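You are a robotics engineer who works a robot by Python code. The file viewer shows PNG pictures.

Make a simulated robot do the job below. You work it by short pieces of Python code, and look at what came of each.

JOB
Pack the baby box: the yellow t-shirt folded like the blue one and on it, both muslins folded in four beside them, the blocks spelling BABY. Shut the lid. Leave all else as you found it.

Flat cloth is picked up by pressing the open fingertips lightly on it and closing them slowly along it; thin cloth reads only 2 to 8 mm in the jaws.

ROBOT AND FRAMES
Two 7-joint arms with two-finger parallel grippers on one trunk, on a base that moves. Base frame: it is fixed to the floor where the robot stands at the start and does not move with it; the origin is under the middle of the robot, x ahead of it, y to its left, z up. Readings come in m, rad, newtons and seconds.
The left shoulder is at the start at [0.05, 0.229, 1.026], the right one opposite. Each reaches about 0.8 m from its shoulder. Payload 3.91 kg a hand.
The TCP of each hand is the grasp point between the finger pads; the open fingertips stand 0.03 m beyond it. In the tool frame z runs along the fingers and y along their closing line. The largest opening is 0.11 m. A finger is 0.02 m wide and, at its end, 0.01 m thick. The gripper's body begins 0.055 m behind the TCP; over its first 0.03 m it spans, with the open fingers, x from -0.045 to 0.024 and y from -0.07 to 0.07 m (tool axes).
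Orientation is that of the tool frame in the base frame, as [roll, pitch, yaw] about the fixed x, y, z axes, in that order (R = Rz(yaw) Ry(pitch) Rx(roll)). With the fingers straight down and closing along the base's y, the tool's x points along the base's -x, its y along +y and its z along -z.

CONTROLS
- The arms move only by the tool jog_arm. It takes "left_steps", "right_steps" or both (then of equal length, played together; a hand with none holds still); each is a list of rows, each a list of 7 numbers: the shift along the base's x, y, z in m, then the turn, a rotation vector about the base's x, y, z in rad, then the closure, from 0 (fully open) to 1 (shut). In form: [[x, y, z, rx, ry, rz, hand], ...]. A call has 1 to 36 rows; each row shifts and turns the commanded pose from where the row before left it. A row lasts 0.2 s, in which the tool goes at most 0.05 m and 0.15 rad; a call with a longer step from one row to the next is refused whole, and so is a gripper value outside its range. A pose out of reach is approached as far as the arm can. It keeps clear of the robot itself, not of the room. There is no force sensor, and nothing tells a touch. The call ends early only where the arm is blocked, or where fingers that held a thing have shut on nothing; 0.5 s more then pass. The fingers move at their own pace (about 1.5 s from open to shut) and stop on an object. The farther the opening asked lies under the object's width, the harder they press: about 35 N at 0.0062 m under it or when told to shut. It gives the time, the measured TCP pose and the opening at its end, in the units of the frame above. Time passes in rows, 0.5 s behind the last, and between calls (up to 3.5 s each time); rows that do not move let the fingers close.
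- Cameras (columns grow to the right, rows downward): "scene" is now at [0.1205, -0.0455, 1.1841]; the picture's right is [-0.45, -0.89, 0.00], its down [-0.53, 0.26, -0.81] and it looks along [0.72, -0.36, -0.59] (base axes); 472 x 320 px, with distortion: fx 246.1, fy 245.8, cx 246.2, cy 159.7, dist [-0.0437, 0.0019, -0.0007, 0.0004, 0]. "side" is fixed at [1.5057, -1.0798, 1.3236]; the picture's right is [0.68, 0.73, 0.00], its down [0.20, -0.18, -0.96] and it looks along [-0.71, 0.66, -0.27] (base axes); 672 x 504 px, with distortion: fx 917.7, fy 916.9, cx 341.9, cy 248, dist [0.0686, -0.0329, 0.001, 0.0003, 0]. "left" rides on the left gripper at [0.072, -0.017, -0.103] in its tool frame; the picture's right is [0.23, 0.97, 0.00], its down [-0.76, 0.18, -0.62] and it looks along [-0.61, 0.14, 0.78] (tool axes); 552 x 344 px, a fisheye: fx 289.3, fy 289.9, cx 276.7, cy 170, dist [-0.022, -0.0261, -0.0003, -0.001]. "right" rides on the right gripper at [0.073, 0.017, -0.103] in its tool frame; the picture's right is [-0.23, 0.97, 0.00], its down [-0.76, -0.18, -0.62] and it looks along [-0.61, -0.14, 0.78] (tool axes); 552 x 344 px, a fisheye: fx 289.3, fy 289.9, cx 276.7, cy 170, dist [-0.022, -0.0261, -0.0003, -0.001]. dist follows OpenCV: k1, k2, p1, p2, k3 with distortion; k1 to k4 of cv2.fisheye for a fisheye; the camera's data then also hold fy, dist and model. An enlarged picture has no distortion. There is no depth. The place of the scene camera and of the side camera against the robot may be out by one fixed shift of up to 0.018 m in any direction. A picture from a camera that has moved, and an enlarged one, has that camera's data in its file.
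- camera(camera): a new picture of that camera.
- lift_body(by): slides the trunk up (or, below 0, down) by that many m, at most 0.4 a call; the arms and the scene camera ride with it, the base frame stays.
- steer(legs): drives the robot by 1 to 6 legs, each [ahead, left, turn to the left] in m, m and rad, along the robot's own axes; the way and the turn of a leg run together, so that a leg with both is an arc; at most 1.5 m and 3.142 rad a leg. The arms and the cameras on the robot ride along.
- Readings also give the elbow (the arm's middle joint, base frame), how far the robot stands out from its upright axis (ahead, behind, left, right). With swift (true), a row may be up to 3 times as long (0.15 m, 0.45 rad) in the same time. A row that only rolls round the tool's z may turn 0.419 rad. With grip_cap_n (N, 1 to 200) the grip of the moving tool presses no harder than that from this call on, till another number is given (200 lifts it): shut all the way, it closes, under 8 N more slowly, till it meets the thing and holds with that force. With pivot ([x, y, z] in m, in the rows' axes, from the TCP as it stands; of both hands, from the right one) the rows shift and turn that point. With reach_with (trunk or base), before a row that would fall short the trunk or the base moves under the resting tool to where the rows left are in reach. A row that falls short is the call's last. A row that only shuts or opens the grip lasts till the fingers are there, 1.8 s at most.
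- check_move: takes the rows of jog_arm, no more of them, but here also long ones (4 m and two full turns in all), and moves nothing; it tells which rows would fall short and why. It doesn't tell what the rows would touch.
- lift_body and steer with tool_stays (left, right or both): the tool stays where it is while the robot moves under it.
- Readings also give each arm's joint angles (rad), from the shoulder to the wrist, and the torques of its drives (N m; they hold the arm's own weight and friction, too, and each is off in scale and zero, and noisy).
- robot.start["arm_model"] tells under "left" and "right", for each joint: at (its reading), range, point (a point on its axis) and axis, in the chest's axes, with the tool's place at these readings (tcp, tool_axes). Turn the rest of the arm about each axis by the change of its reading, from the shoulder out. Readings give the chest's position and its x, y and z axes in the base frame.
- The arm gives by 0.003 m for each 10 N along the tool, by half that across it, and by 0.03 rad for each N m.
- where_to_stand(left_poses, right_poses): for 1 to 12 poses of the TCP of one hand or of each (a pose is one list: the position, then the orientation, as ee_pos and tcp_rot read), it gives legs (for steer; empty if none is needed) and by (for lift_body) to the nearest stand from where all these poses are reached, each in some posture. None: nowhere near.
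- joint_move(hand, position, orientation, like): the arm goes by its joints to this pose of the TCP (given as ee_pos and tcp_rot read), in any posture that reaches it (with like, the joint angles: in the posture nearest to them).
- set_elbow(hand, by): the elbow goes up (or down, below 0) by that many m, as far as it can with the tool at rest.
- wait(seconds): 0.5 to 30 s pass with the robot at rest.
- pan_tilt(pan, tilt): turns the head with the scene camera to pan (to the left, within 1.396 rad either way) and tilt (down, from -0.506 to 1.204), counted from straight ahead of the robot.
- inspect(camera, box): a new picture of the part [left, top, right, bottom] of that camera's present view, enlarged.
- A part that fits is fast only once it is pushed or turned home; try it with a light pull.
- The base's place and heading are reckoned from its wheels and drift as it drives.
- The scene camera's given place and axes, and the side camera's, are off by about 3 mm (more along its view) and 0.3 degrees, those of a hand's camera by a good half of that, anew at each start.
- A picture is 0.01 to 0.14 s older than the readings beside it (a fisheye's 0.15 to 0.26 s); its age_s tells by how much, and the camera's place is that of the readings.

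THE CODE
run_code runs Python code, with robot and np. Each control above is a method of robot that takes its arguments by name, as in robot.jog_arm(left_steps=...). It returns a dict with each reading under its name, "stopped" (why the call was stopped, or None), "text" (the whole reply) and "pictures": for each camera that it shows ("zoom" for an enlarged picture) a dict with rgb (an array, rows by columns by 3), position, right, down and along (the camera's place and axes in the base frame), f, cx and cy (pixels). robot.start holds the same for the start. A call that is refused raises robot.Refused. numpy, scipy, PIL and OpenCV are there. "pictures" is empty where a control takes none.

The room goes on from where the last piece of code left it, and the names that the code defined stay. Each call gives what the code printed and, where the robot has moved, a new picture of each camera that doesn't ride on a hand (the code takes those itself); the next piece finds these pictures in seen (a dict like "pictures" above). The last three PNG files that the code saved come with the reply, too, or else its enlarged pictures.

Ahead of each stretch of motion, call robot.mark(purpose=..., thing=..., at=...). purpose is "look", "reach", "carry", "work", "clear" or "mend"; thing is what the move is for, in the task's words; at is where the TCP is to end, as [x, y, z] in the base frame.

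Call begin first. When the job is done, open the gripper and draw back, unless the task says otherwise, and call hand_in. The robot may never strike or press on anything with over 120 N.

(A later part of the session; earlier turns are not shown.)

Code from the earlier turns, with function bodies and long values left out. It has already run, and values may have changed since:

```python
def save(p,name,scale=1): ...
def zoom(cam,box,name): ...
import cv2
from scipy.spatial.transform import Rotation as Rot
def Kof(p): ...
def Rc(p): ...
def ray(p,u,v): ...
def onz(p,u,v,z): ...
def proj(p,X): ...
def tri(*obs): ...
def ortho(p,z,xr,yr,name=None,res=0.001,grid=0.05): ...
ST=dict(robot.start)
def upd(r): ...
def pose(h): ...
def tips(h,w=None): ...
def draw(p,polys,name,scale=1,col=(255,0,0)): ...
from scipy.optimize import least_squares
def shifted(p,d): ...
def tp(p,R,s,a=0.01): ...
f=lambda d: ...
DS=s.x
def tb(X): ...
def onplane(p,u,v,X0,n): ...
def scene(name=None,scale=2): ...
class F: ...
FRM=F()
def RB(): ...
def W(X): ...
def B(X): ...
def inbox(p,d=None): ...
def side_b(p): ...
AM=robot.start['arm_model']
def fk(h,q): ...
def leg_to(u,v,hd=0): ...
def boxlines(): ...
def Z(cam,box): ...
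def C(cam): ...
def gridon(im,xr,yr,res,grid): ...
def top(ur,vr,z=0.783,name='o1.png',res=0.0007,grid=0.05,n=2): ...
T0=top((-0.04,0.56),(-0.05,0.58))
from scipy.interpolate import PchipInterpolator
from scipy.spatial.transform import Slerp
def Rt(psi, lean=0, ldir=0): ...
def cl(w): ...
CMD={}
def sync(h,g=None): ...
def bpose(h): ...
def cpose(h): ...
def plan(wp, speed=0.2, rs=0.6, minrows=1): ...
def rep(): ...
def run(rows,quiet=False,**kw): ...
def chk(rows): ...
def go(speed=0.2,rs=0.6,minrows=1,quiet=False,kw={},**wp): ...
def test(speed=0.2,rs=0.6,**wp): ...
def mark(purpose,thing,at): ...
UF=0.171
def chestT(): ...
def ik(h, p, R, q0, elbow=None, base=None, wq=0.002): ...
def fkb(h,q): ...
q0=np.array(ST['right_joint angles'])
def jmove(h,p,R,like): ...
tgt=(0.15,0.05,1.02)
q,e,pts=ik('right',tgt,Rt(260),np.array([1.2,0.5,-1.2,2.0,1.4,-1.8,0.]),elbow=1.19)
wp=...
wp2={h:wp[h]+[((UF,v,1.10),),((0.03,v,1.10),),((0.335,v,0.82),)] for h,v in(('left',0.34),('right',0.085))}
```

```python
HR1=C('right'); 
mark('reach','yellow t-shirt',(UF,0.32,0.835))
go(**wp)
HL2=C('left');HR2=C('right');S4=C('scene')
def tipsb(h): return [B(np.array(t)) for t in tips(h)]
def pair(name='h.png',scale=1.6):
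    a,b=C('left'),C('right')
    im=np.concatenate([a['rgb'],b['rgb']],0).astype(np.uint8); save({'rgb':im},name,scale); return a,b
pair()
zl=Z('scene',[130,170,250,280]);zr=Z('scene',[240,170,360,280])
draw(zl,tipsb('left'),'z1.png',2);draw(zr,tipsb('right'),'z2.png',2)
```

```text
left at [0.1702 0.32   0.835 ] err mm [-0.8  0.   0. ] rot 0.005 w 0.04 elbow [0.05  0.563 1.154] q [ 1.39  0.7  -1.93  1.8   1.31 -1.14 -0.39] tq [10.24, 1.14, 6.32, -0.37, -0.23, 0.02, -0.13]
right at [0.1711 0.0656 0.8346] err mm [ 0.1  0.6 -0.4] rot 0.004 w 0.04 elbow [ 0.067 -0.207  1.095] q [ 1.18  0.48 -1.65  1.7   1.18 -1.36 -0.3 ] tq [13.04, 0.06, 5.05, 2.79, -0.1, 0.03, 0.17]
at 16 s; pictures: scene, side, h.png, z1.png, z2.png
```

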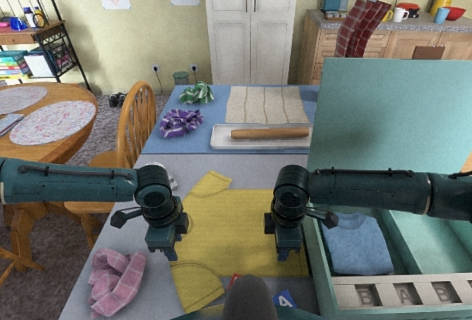

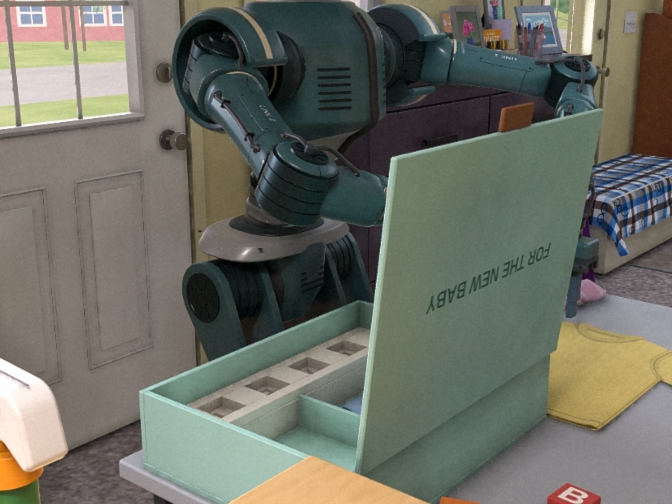

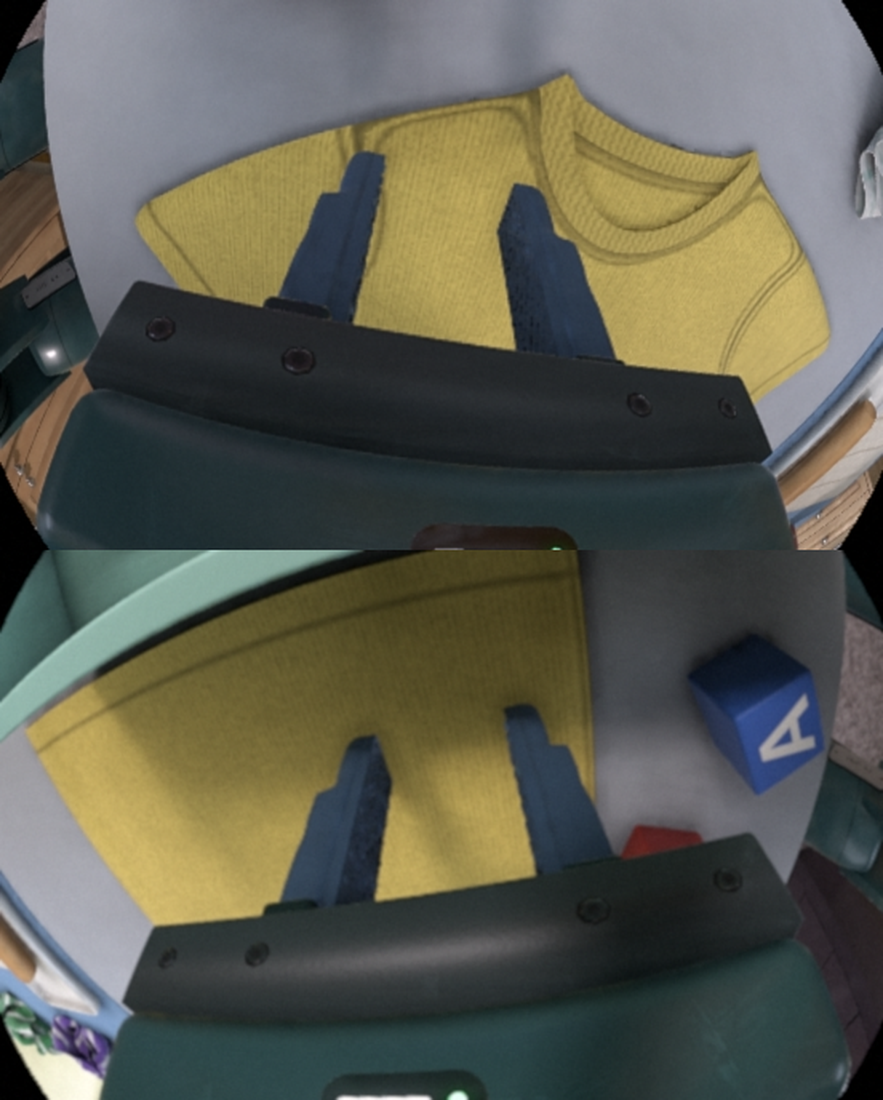

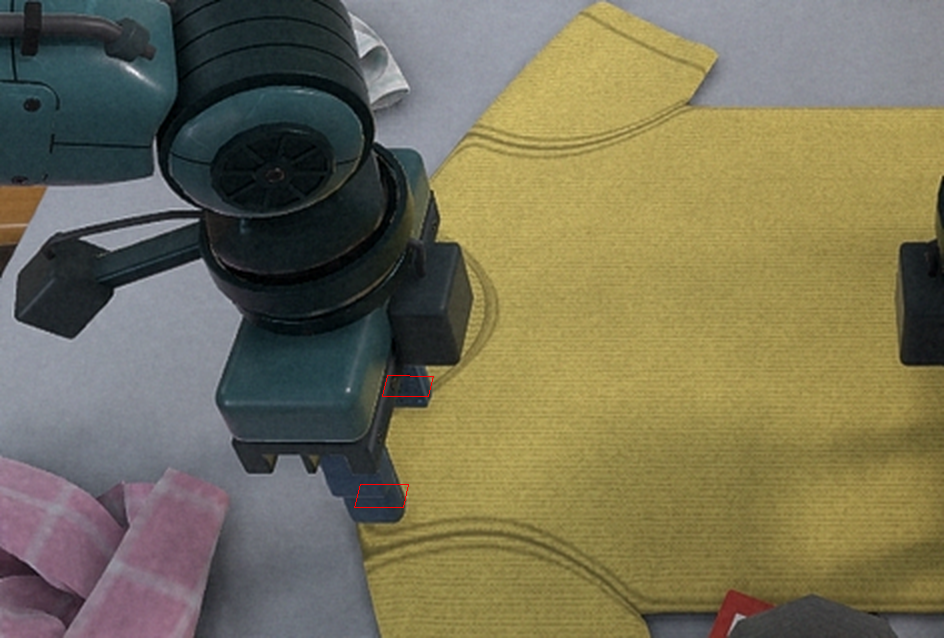

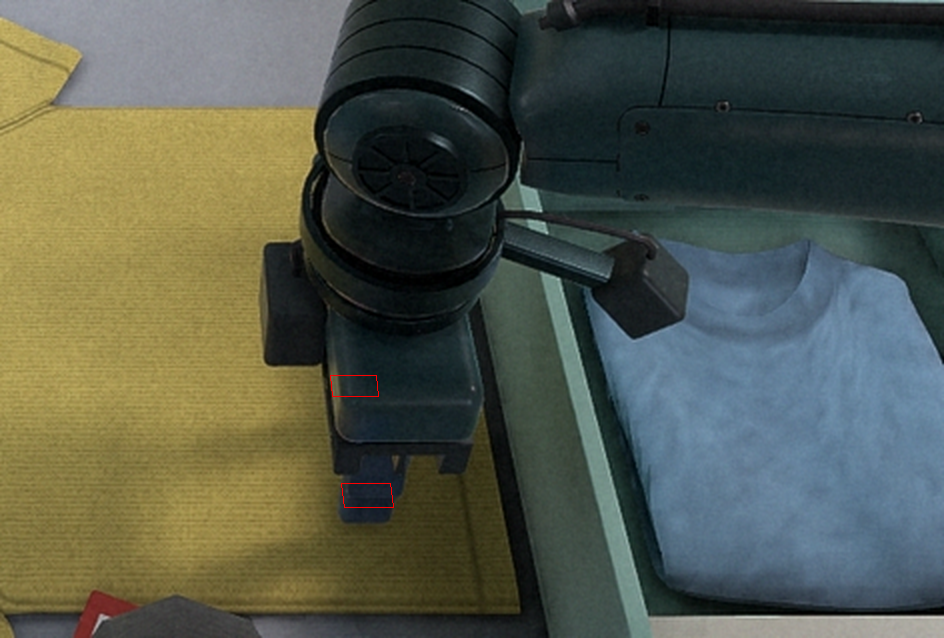

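```python
def fitplane(p,z0,ur,vr,ref,refur,refvr,refres,mask_rows=175):
    # match hand picture to reference ortho over z, du, dv by correlation of yellowness
    def yel(im): im=im.astype(float); return (im[...,0]+im[...,1]-2*im[...,2])/(im.sum(2)+30)
    r0=int(round((refur[1]-ur[1])/refres)); c0=int(round((refvr[1]-vr[1])/refres))
    q=dict(p); rgb=np.asarray(p['rgb']); m=np.zeros_like(rgb); m[:mask_rows]=255
    dark=(rgb[...,2].astype(int)-rgb[...,0]>14)|(rgb.sum(2)<150); m[cv2.dilate(dark.astype(np.uint8),np.ones((7,7),np.uint8))>0]=0; q['rgb']=m
    best=[]
    for z in np.arange(z0-0.012,z0+0.0121,0.002):
        o=yel(ortho(p,z,ur,vr,None,refres,0)).astype(np.float32); mm=(ortho(q,z,ur,vr,None,refres,0)[...,0]>250).astype(np.float32)
        k=18; Rf=yel(ref)[r0-k:r0+o.shape[0]+k,c0-k:c0+o.shape[1]+k].astype(np.float32)
        cc=cv2.matchTemplate(Rf,o,cv2.TM_CCOEFF_NORMED,mask=mm); i,j=np.unravel_index(np.nanargmax(cc),cc.shape)
        best.append((round(z,3),round(float(cc[i,j]),4),round((i-k)*refres,4),round((j-k)*refres,4)))
    return best
for b_ in fitplane(HL2,0.783,(0.02,0.47),(0.24,0.385),T0,(-0.04,0.56),(-0.05,0.58),0.0007): print(b_)
save(HR1,'z1.png',2);save(HR2,'z2.png',2)
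ortho(HL2,0.783,(-0.04,0.56),(0.15,0.58),'o1.png',res=0.0007);
```

```text
(np.float64(0.771), 0.95, np.float64(0.0112), np.float64(0.0007))
(np.float64(0.773), 0.9595, np.float64(0.0105), np.float64(0.0014))
(np.float64(0.775), 0.9687, np.float64(0.0098), np.float64(0.0014))
(np.float64(0.777), 0.9762, np.float64(0.0084), np.float64(0.0014))
(np.float64(0.779), 0.9826, np.float64(0.0084), np.float64(0.0021))
(np.float64(0.781), 0.9854, np.float64(0.007), np.float64(0.0021))
(np.float64(0.783), 0.9862, np.float64(0.0063), np.float64(0.0028))
(np.float64(0.785), 0.9835, np.float64(0.0056), np.float64(0.0028))
(np.float64(0.787), 0.9758, np.float64(0.0056), np.float64(0.0035))
(np.float64(0.789), 0.9656, np.float64(0.0049), np.float64(0.0035))
(np.float64(0.791), 0.9562, np.float64(0.0042), np.float64(0.0042))
(np.float64(0.793), 0.9486, np.float64(0.0021), np.float64(0.0042))
(np.float64(0.795), 0.9414, np.float64(0.0014), np.float64(0.0042))
at 16 s; pictures: z1.png, z2.png, o1.png
```

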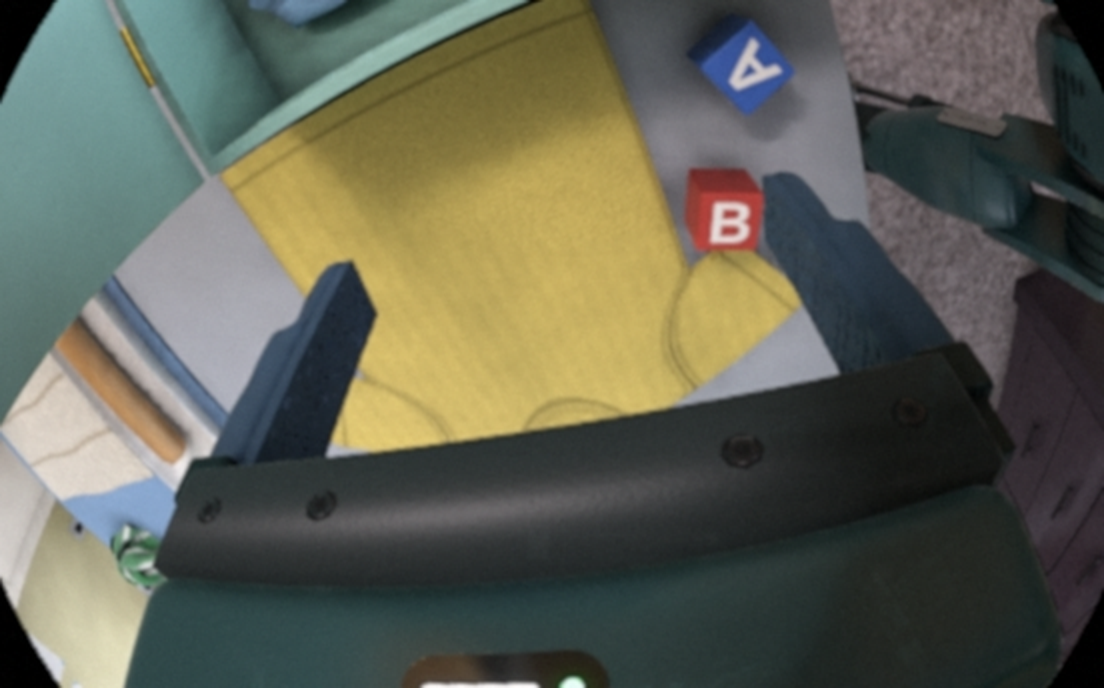

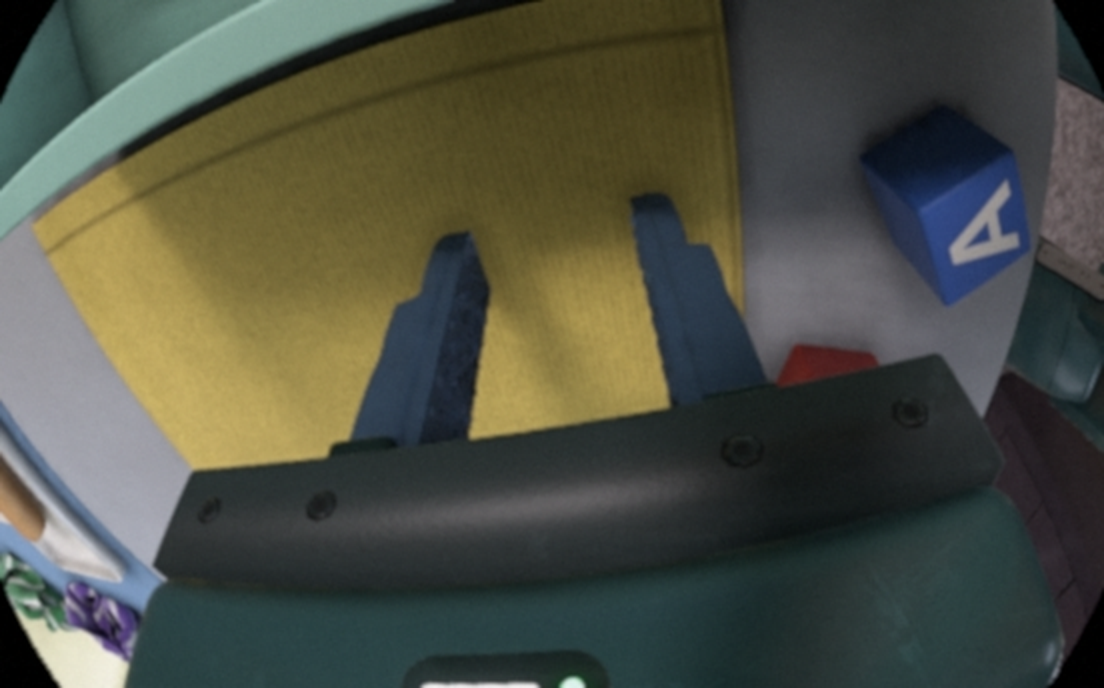

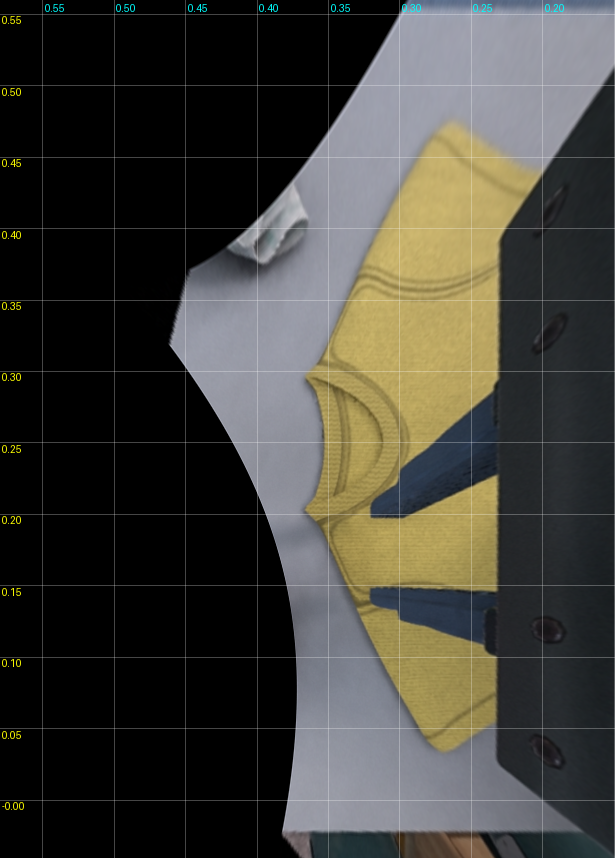

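```python
print([onz(HR2,u/2,v/2,0.782).round(4) for u,v in[(720,2),(737,150),(745,310),(32,226)]])
print('hem far',tri((HR1,219/2,177/2),(HR2,32/2,226/2)))
dd=RB()@np.array([0.005,0.002,0]); DS=DS+dd; FRM.o=FRM.o+dd
mark('reach','yellow t-shirt',(UF,0.32,0.810))
go(left=[((UF,0.318,0.816),)],right=[((UF,0.063,0.816),)],speed=0.06)
for z in(0.812,0.809):
    go(left=[((UF,0.318,z),)],right=[((UF,0.063,z),)],speed=0.03)
pair();
```

```text
[array([0.1131, 0.0124, 0.782 ]), array([0.114 , 0.0569, 0.782 ]), array([0.1149, 0.1154, 0.782 ]), array([3.873e-01, 5.000e-04, 7.820e-01])]
hem far (array([0.386 , 0.0016, 0.783 ]), [0.0011, 0.0011])
left at [0.1715 0.3184 0.8164] err mm [0.5 0.4 0.4] rot 0.003 w 0.04 elbow [0.049 0.554 1.147] q [ 1.37  0.67 -1.96  1.74  1.3  -1.1  -0.41] tq [10.08, 0.1, 6.29, -0.33, -0.2, 0.03, -0.17]
right at [0.1713 0.0631 0.8159] err mm [ 0.3  0.1 -0.1] rot 0.004 w 0.04 elbow [ 0.061 -0.204  1.087] q [ 1.15  0.47 -1.66  1.64  1.16 -1.33 -0.33] tq [13.93, 0.43, 4.74, 3.29, -0.02, -0.17, 0.1]
left at [0.1715 0.3178 0.8132] err mm [ 0.5 -0.2  1.2] rot 0.005 w 0.04 elbow [0.049 0.553 1.145] q [ 1.36  0.66 -1.96  1.73  1.3  -1.09 -0.41] tq [9.59, 0.15, 5.38, 0.08, -0.21, 0.1, -0.16]
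right at [0.1715 0.0633 0.8136] err mm [0.5 0.3 1.6] rot 0.003 w 0.04 elbow [ 0.061 -0.203  1.086] q [ 1.14  0.46 -1.67  1.63  1.16 -1.32 -0.33] tq [12.54, 0.39, 4.37, 2.9, -0.1, 0.04, 0.09]
left at [0.1715 0.3178 0.8128] err mm [ 0.5 -0.2  3.8] rot 0.007 w 0.0402 elbow [0.049 0.553 1.145] q [ 1.36  0.66 -1.96  1.73  1.29 -1.09 -0.41] tq [8.63, 0.07, 4.39, -0.43, -0.08, 0.29, -0.24]
right at [0.1715 0.0633 0.8134] err mm [0.5 0.3 4.4] rot 0.003 w 0.04 elbow [ 0.061 -0.203  1.085] q [ 1.14  0.46 -1.67  1.63  1.16 -1.32 -0.33] tq [10.63, 0.28, 3.35, 1.84, -0.17, 0.3, 0.06]
at 18 s; pictures: scene, side, h.png
```

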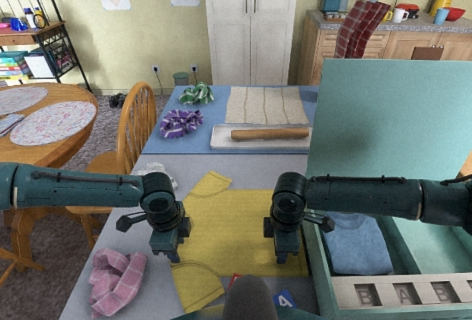

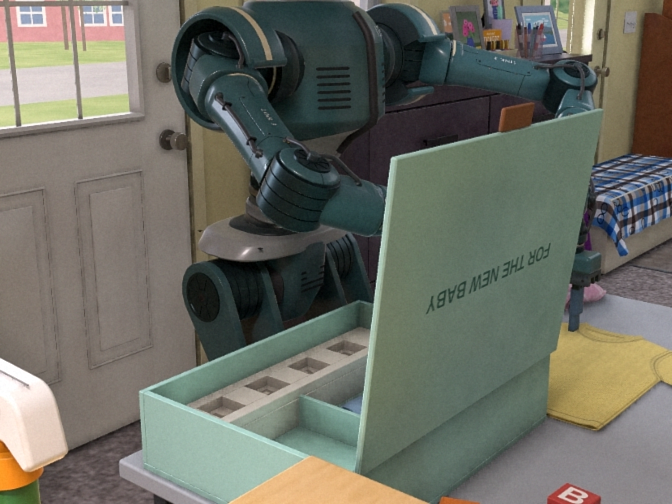

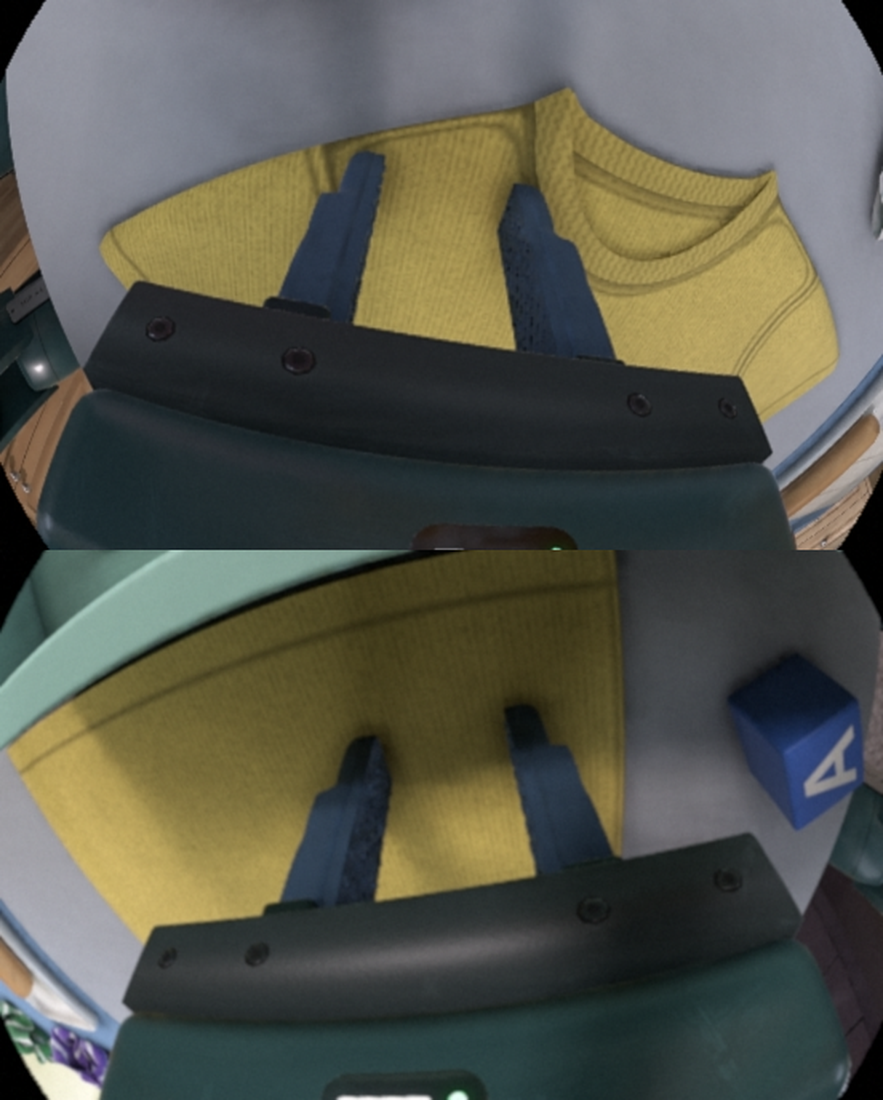

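```python
def pinch(hs,w0,dz=0.0,step=0.005,**kw):
    ws=list(np.arange(w0-step,0.0125,-step))+[0.0]
    rows={h:np.array([[0,0,dz if i==0 else 0,0,0,0,cl(w)] for i,w in enumerate(ws)]+[[0,0,0,0,0,0,1.]]) for h in hs}
    return run(rows,**kw)
mark('work','yellow t-shirt',(UF,0.318,0.811))
pinch(['left','right'],0.04,dz=0.002)
pair();
save(Z('side',[540,270,672,400]),'z1.png')
```

```text
left at [0.1714 0.3174 0.8131] err mm [ 0.4 -0.6  2.1] rot 0.004 w 0.005 elbow [0.049 0.553 1.145] q [ 1.36  0.66 -1.96  1.73  1.3  -1.1  -0.4 ] tq [8.34, 0.65, 4.77, -1.04, -0.06, -0.21, -0.16]
right at [0.171  0.0638 0.8134] err mm [-0.   0.8  2.4] rot 0.002 w 0.004 elbow [ 0.06  -0.204  1.085] q [ 1.14  0.47 -1.66  1.63  1.16 -1.32 -0.33] tq [12.11, 0.69, 3.71, 2.33, -0.09, -0.07, 0.09]
at 25 s; pictures: scene, side, h.png, z1.png
```

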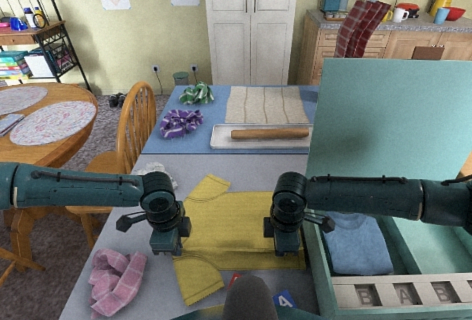

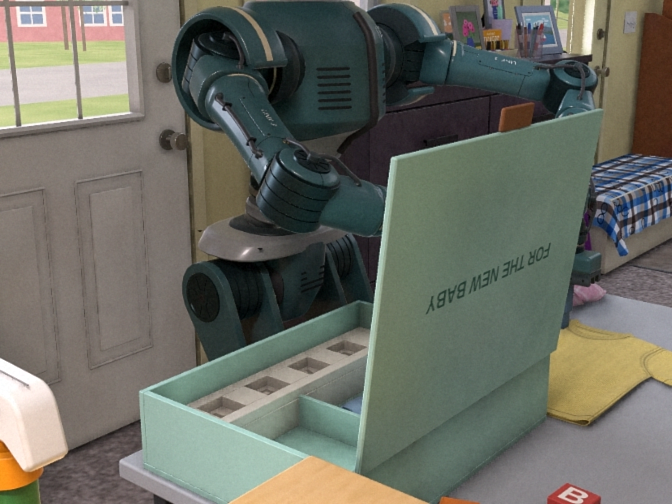

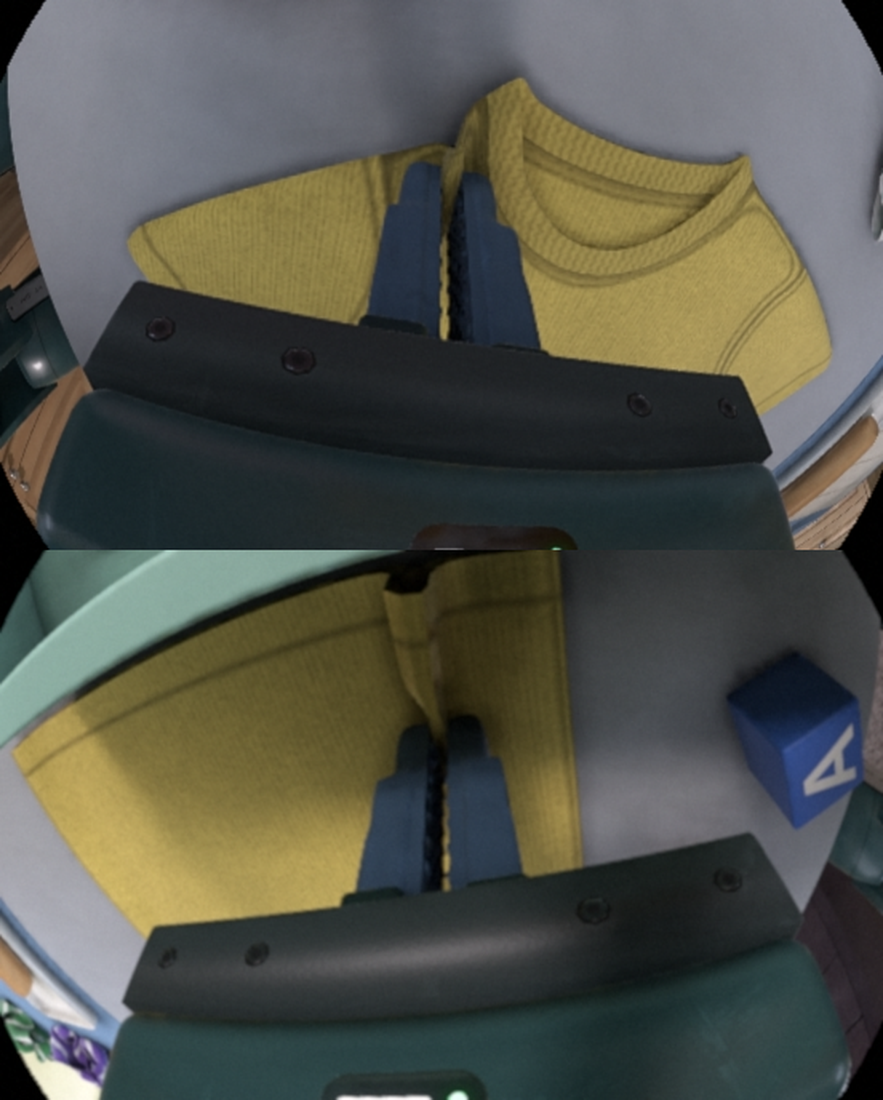

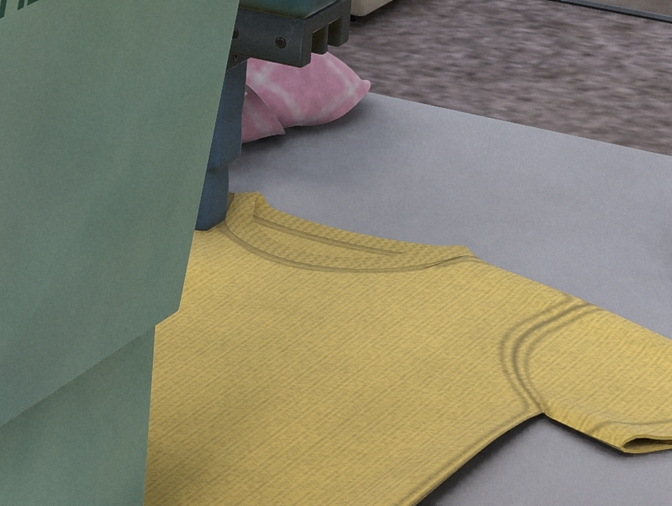

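```python
mark('work','yellow t-shirt',(0.17,0.338,1.11))
go(left=[((0.18,0.328,0.90),),((0.18,0.338,1.0),),((0.14,0.338,1.11),)],right=[((0.18,0.073,0.90),),((0.18,0.083,1.0),),((0.14,0.083,1.11),)],speed=0.12)
pair(); scene('s.png');
```

```text
left at [0.1398 0.338  1.1105] err mm [-0.2  0.   0.5] rot 0.002 w 0.0048 elbow [-0.     0.603  1.275] q [ 1.92  0.89 -1.66  2.04  1.85 -1.64 -0.42] tq [8.41, -1.72, 6.37, -3.59, -0.19, -0.18, -0.18]
right at [0.1399 0.0831 1.1105] err mm [-0.1  0.1  0.5] rot 0.002 w 0.004 elbow [ 0.084 -0.206  1.238] q [ 1.67  0.47 -1.38  1.9   1.74 -1.77 -0.12] tq [13.3, 0.3, 5.24, -0.44, 0.06, -0.33, 0.09]
at 29 s; pictures: scene, side, h.png, s.png
```

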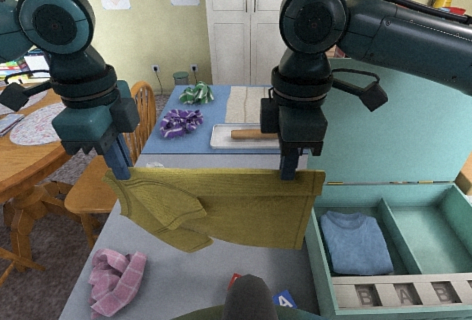

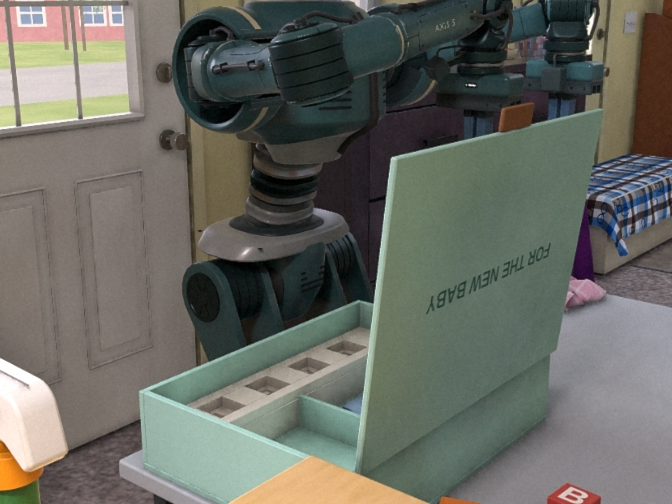

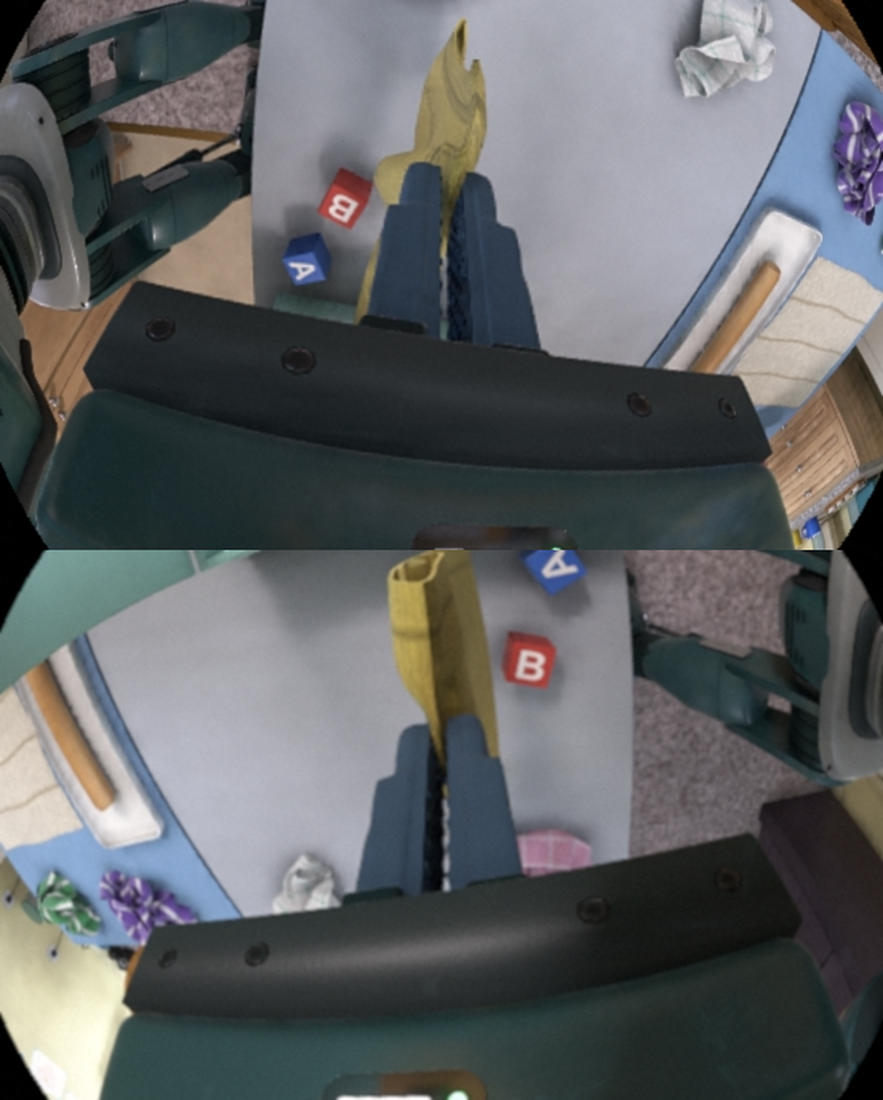

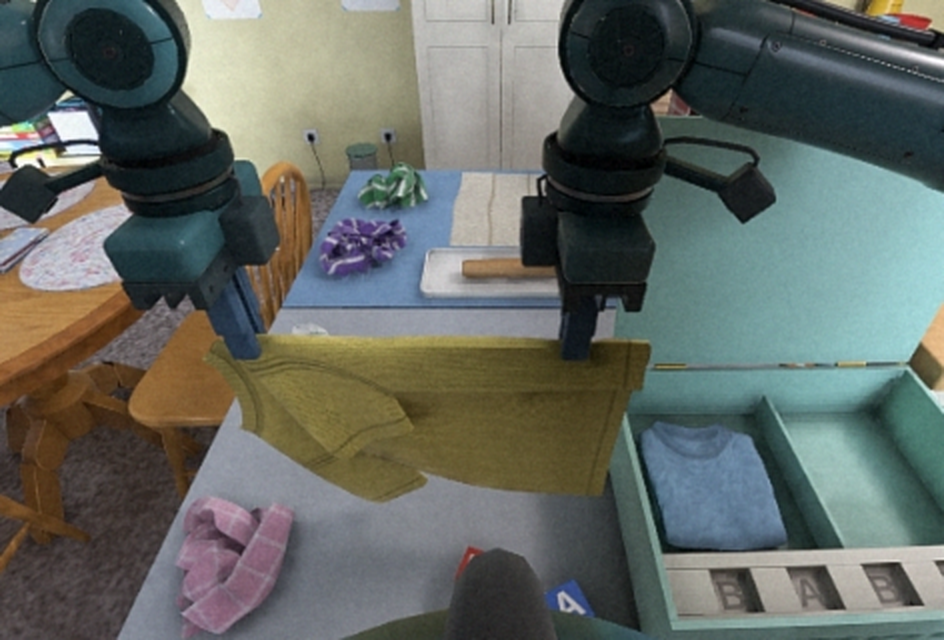

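```python
S5=C('scene')
def onu(p,x,y,u): return onplane(p,x,y,np.array([u,0,0]),np.array([1,0,0])).round(3)
print([onu(S5,x/2,y/2,0.14) for x,y in[(380,501),(426,482),(600,495),(645,390),(648,342),(345,457),(205,357)]])
path=[(0.04,1.097),(0.07,1.072),(0.125,1.035),(0.195,0.972),(0.265,0.90),(0.308,0.845),(0.322,0.822)]
fr=[0,0,0.1,0.4,0.8,1,1]
wp=dict(left=[((u,0.348,z),Rt(90)) for u,z in path],right=[((u,0.093,z),Rt(270-12*f_,10*f_,90)) for (u,z),f_ in zip(path,fr)])
test(speed=0.1,**wp)
q,e,pts=ik('right',(0.322,0.093,0.822),Rt(258,10,90),np.array(ST['right_joint angles'])); print(q.round(2),e,pts.round(3))
```

```text
[array([0.14 , 0.274, 0.844]), array([0.14 , 0.22 , 0.885]), array([0.14 , 0.033, 0.858]), array([0.14 , 0.02 , 1.032]), array([0.14 , 0.03 , 1.089]), array([0.14 , 0.296, 0.931]), array([0.14 , 0.382, 1.071])]
25 rows: every row is in reach
[ 1.26 -0.06 -1.74  0.61  1.37 -1.35 -0.62] 0.00011595733853602433 [[-1.990e-01 -1.800e-02  1.206e+00]
 [-1.990e-01 -8.200e-02  1.206e+00]
 [-1.100e-01 -7.600e-02  1.177e+00]
 [ 9.400e-02 -4.300e-02  1.109e+00]
 [ 1.750e-01  1.000e-03  1.076e+00]
 [ 3.220e-01  1.260e-01  1.009e+00]
 [ 3.220e-01  1.160e-01  9.550e-01]]
at 30 s; pictures: scene, side
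```

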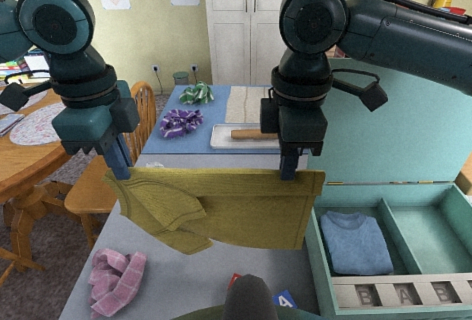

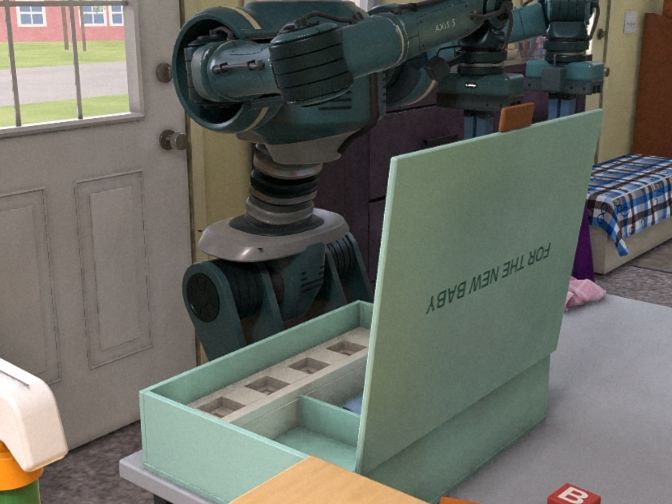

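```python
mark('work','yellow t-shirt',(0.322,0.348,0.822))
go(speed=0.1,**{h:wp[h][:3] for h in wp})
pair(); scene('s.png');
```

```text
left at [0.1251 0.3478 1.0354] err mm [ 0.1 -0.2  0.4] rot 0.003 w 0.0048 elbow [-0.007  0.617  1.246] q [ 1.8   0.95 -1.76  2.14  1.68 -1.5  -0.39] tq [8.1, -0.6, 6.27, -2.15, -0.24, -0.08, -0.11]
right at [0.1254 0.0934 1.0349] err mm [ 0.4  0.4 -0.1] rot 0.007 w 0.004 elbow [ 0.089 -0.201  1.203] q [ 1.56  0.46 -1.49  1.97  1.58 -1.66 -0.04] tq [14.1, 0.9, 5.65, 1.36, -0.08, -0.24, 0.15]
at 34 s; pictures: scene, side, h.png, s.png
```

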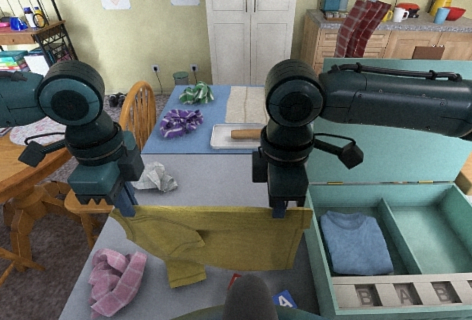

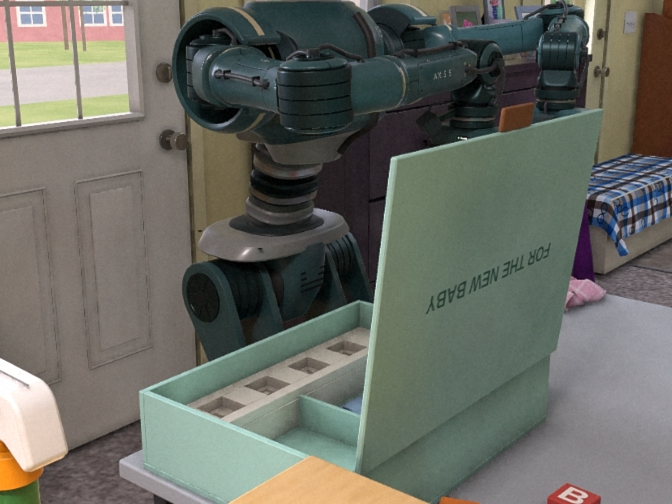

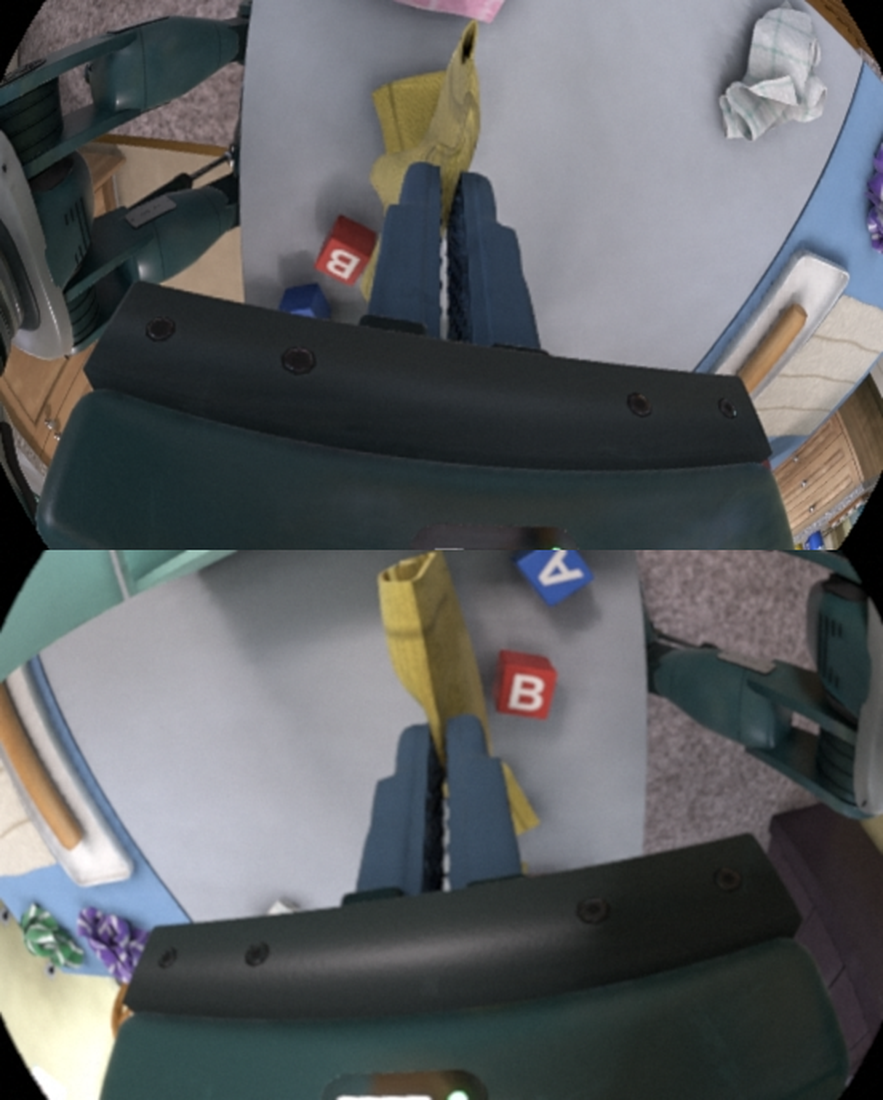

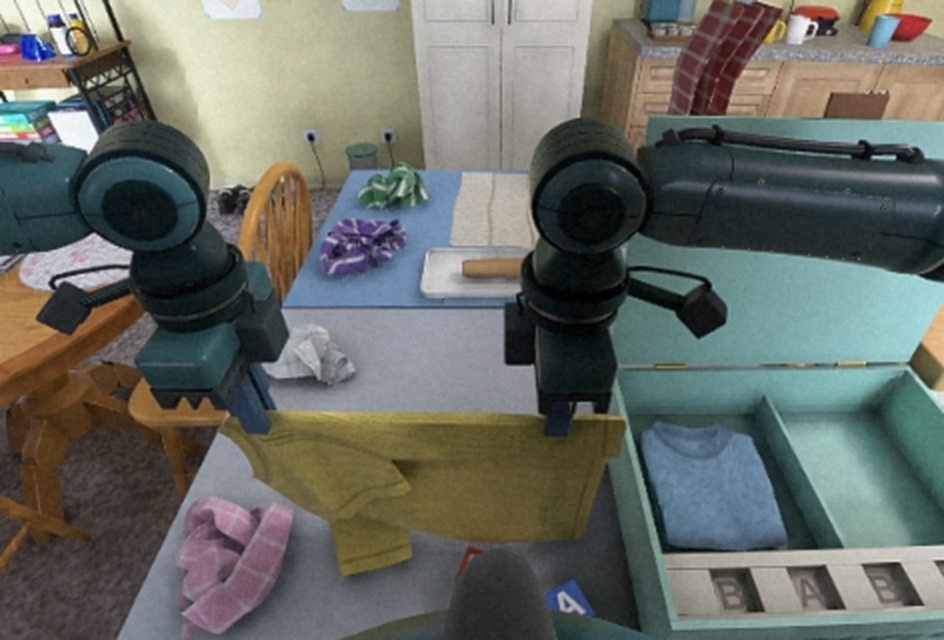

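```python
path=[(0.145,0.997),(0.20,0.958),(0.265,0.898),(0.308,0.845),(0.324,0.822)]
fr=[0.2,0.45,0.8,1,1]
wp=dict(left=[((u,0.348,z),Rt(90)) for u,z in path],right=[((u,0.093,z),Rt(270-12*f_,10*f_,90)) for (u,z),f_ in zip(path,fr)])
go(speed=0.09,**wp)
pair(); top((0.0,0.5),(-0.05,0.5));save(Z('side',[520,250,672,450]),'z1.png')
```

```text
left at [0.3241 0.3475 0.8227] err mm [ 0.1 -0.5  0.7] rot 0.004 w 0.0048 elbow [0.084 0.482 1.132] q [ 1.34  0.41 -1.83  0.97  1.59 -1.16 -0.98] tq [13.86, 0.85, 5.37, -2.38, -0.32, -0.03, -0.21]
right at [0.3243 0.0931 0.8226] err mm [0.3 0.1 0.6] rot 0.005 w 0.004 elbow [ 0.092 -0.04   1.105] q [ 1.25 -0.07 -1.69  0.58  1.34 -1.36 -0.64] tq [17.87, 0.47, 2.09, 0.89, -0.44, -0.2, 0.14]
at 38 s; pictures: scene, side, h.png, o1.png, z1.png
```

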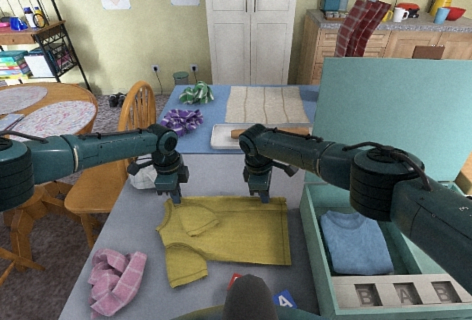

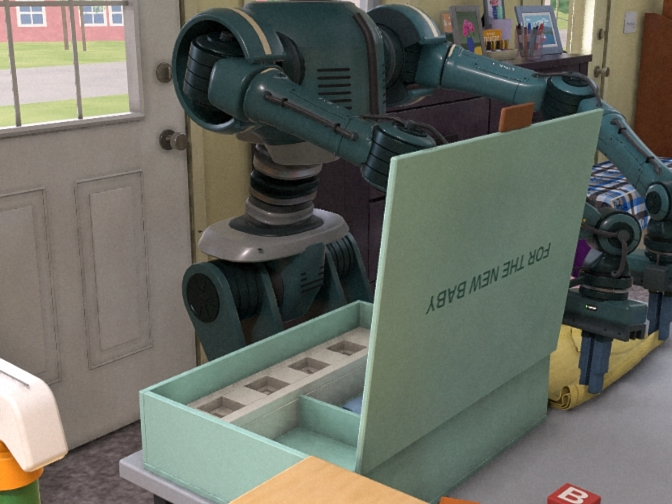

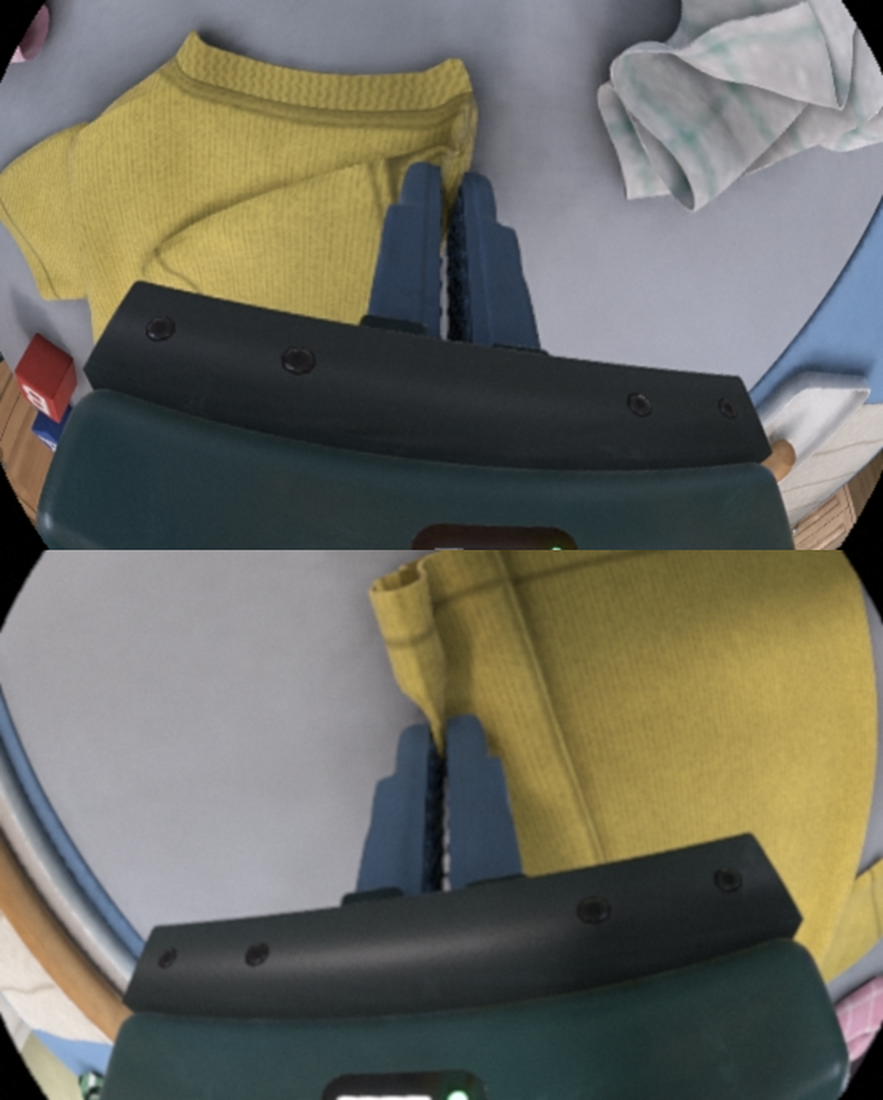

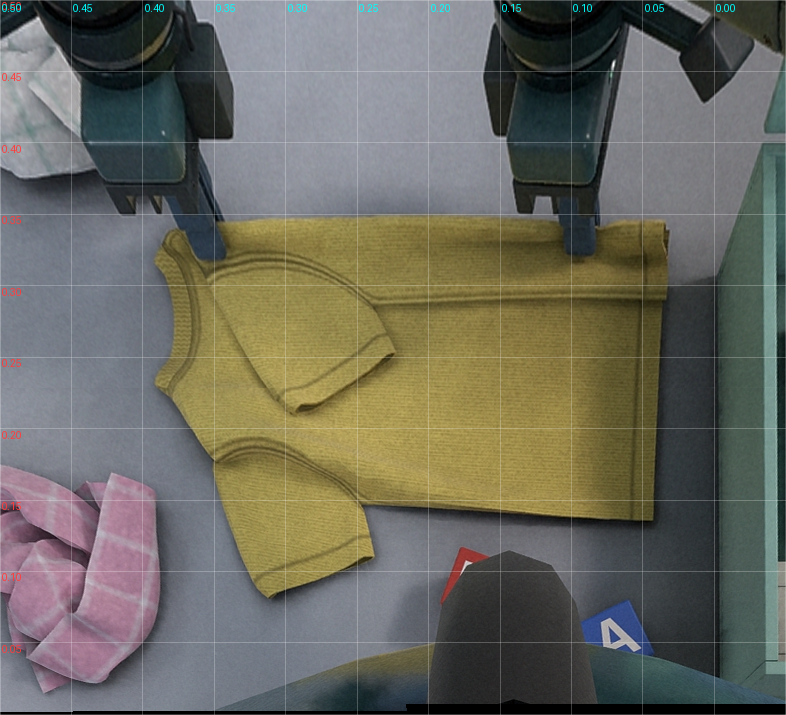

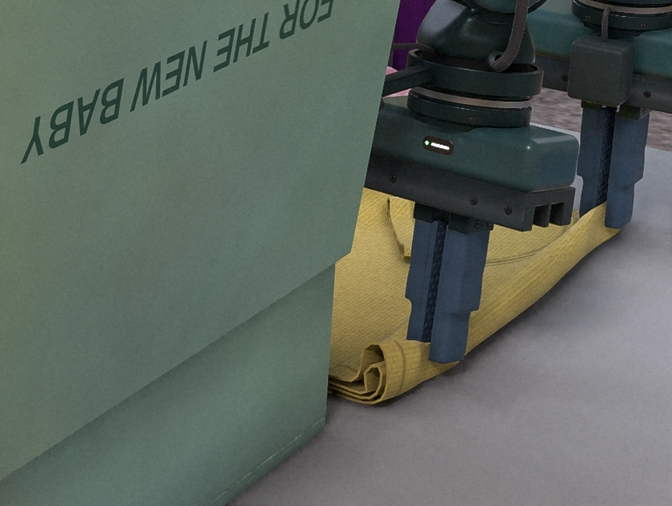

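```python
mark('clear','yellow t-shirt',(0.33,0.348,0.87))
wp=dict(left=[((0.333,0.348,0.825),None,cl(0.03)),((0.338,0.348,0.835),),((0.33,0.348,0.875),),((0.20,0.33,0.92),Rt(95),cl(0.04))],
        right=[((0.332,0.093,0.825),None,cl(0.03)),((0.335,0.093,0.835),),((0.325,0.093,0.875),),((0.21,0.08,0.92),Rt(270),cl(0.04))])
rows=plan(wp,speed=[0.02,0.04,0.12,0.2])
for h in rows: rows[h][:3,6]=cl(0.03)
if 'every row' in chk(rows):
    run(rows)
    pair(); top((0.0,0.5),(-0.05,0.5));save(Z('side',[520,280,672,450]),'z1.png')
```

```text
11 rows: every row is in reach
left at [0.2001 0.3302 0.9203] err mm [0.1 0.2 0.3] rot 0.006 w 0.0404 elbow [0.043 0.57  1.198] q [ 1.56  0.74 -1.86  1.78  1.5  -1.28 -0.43] tq [10.51, 0.42, 7.18, -0.78, -0.14, -0.06, -0.15]
right at [0.2104 0.0803 0.92  ] err mm [0.4 0.3 0. ] rot 0.002 w 0.0409 elbow [ 0.086 -0.192  1.148] q [ 1.37  0.42 -1.61  1.62  1.38 -1.46 -0.36] tq [15.13, 0.92, 5.51, 1.98, 0.07, -0.21, 0.09]
at 41 s; pictures: scene, side, h.png, o1.png, z1.png
```

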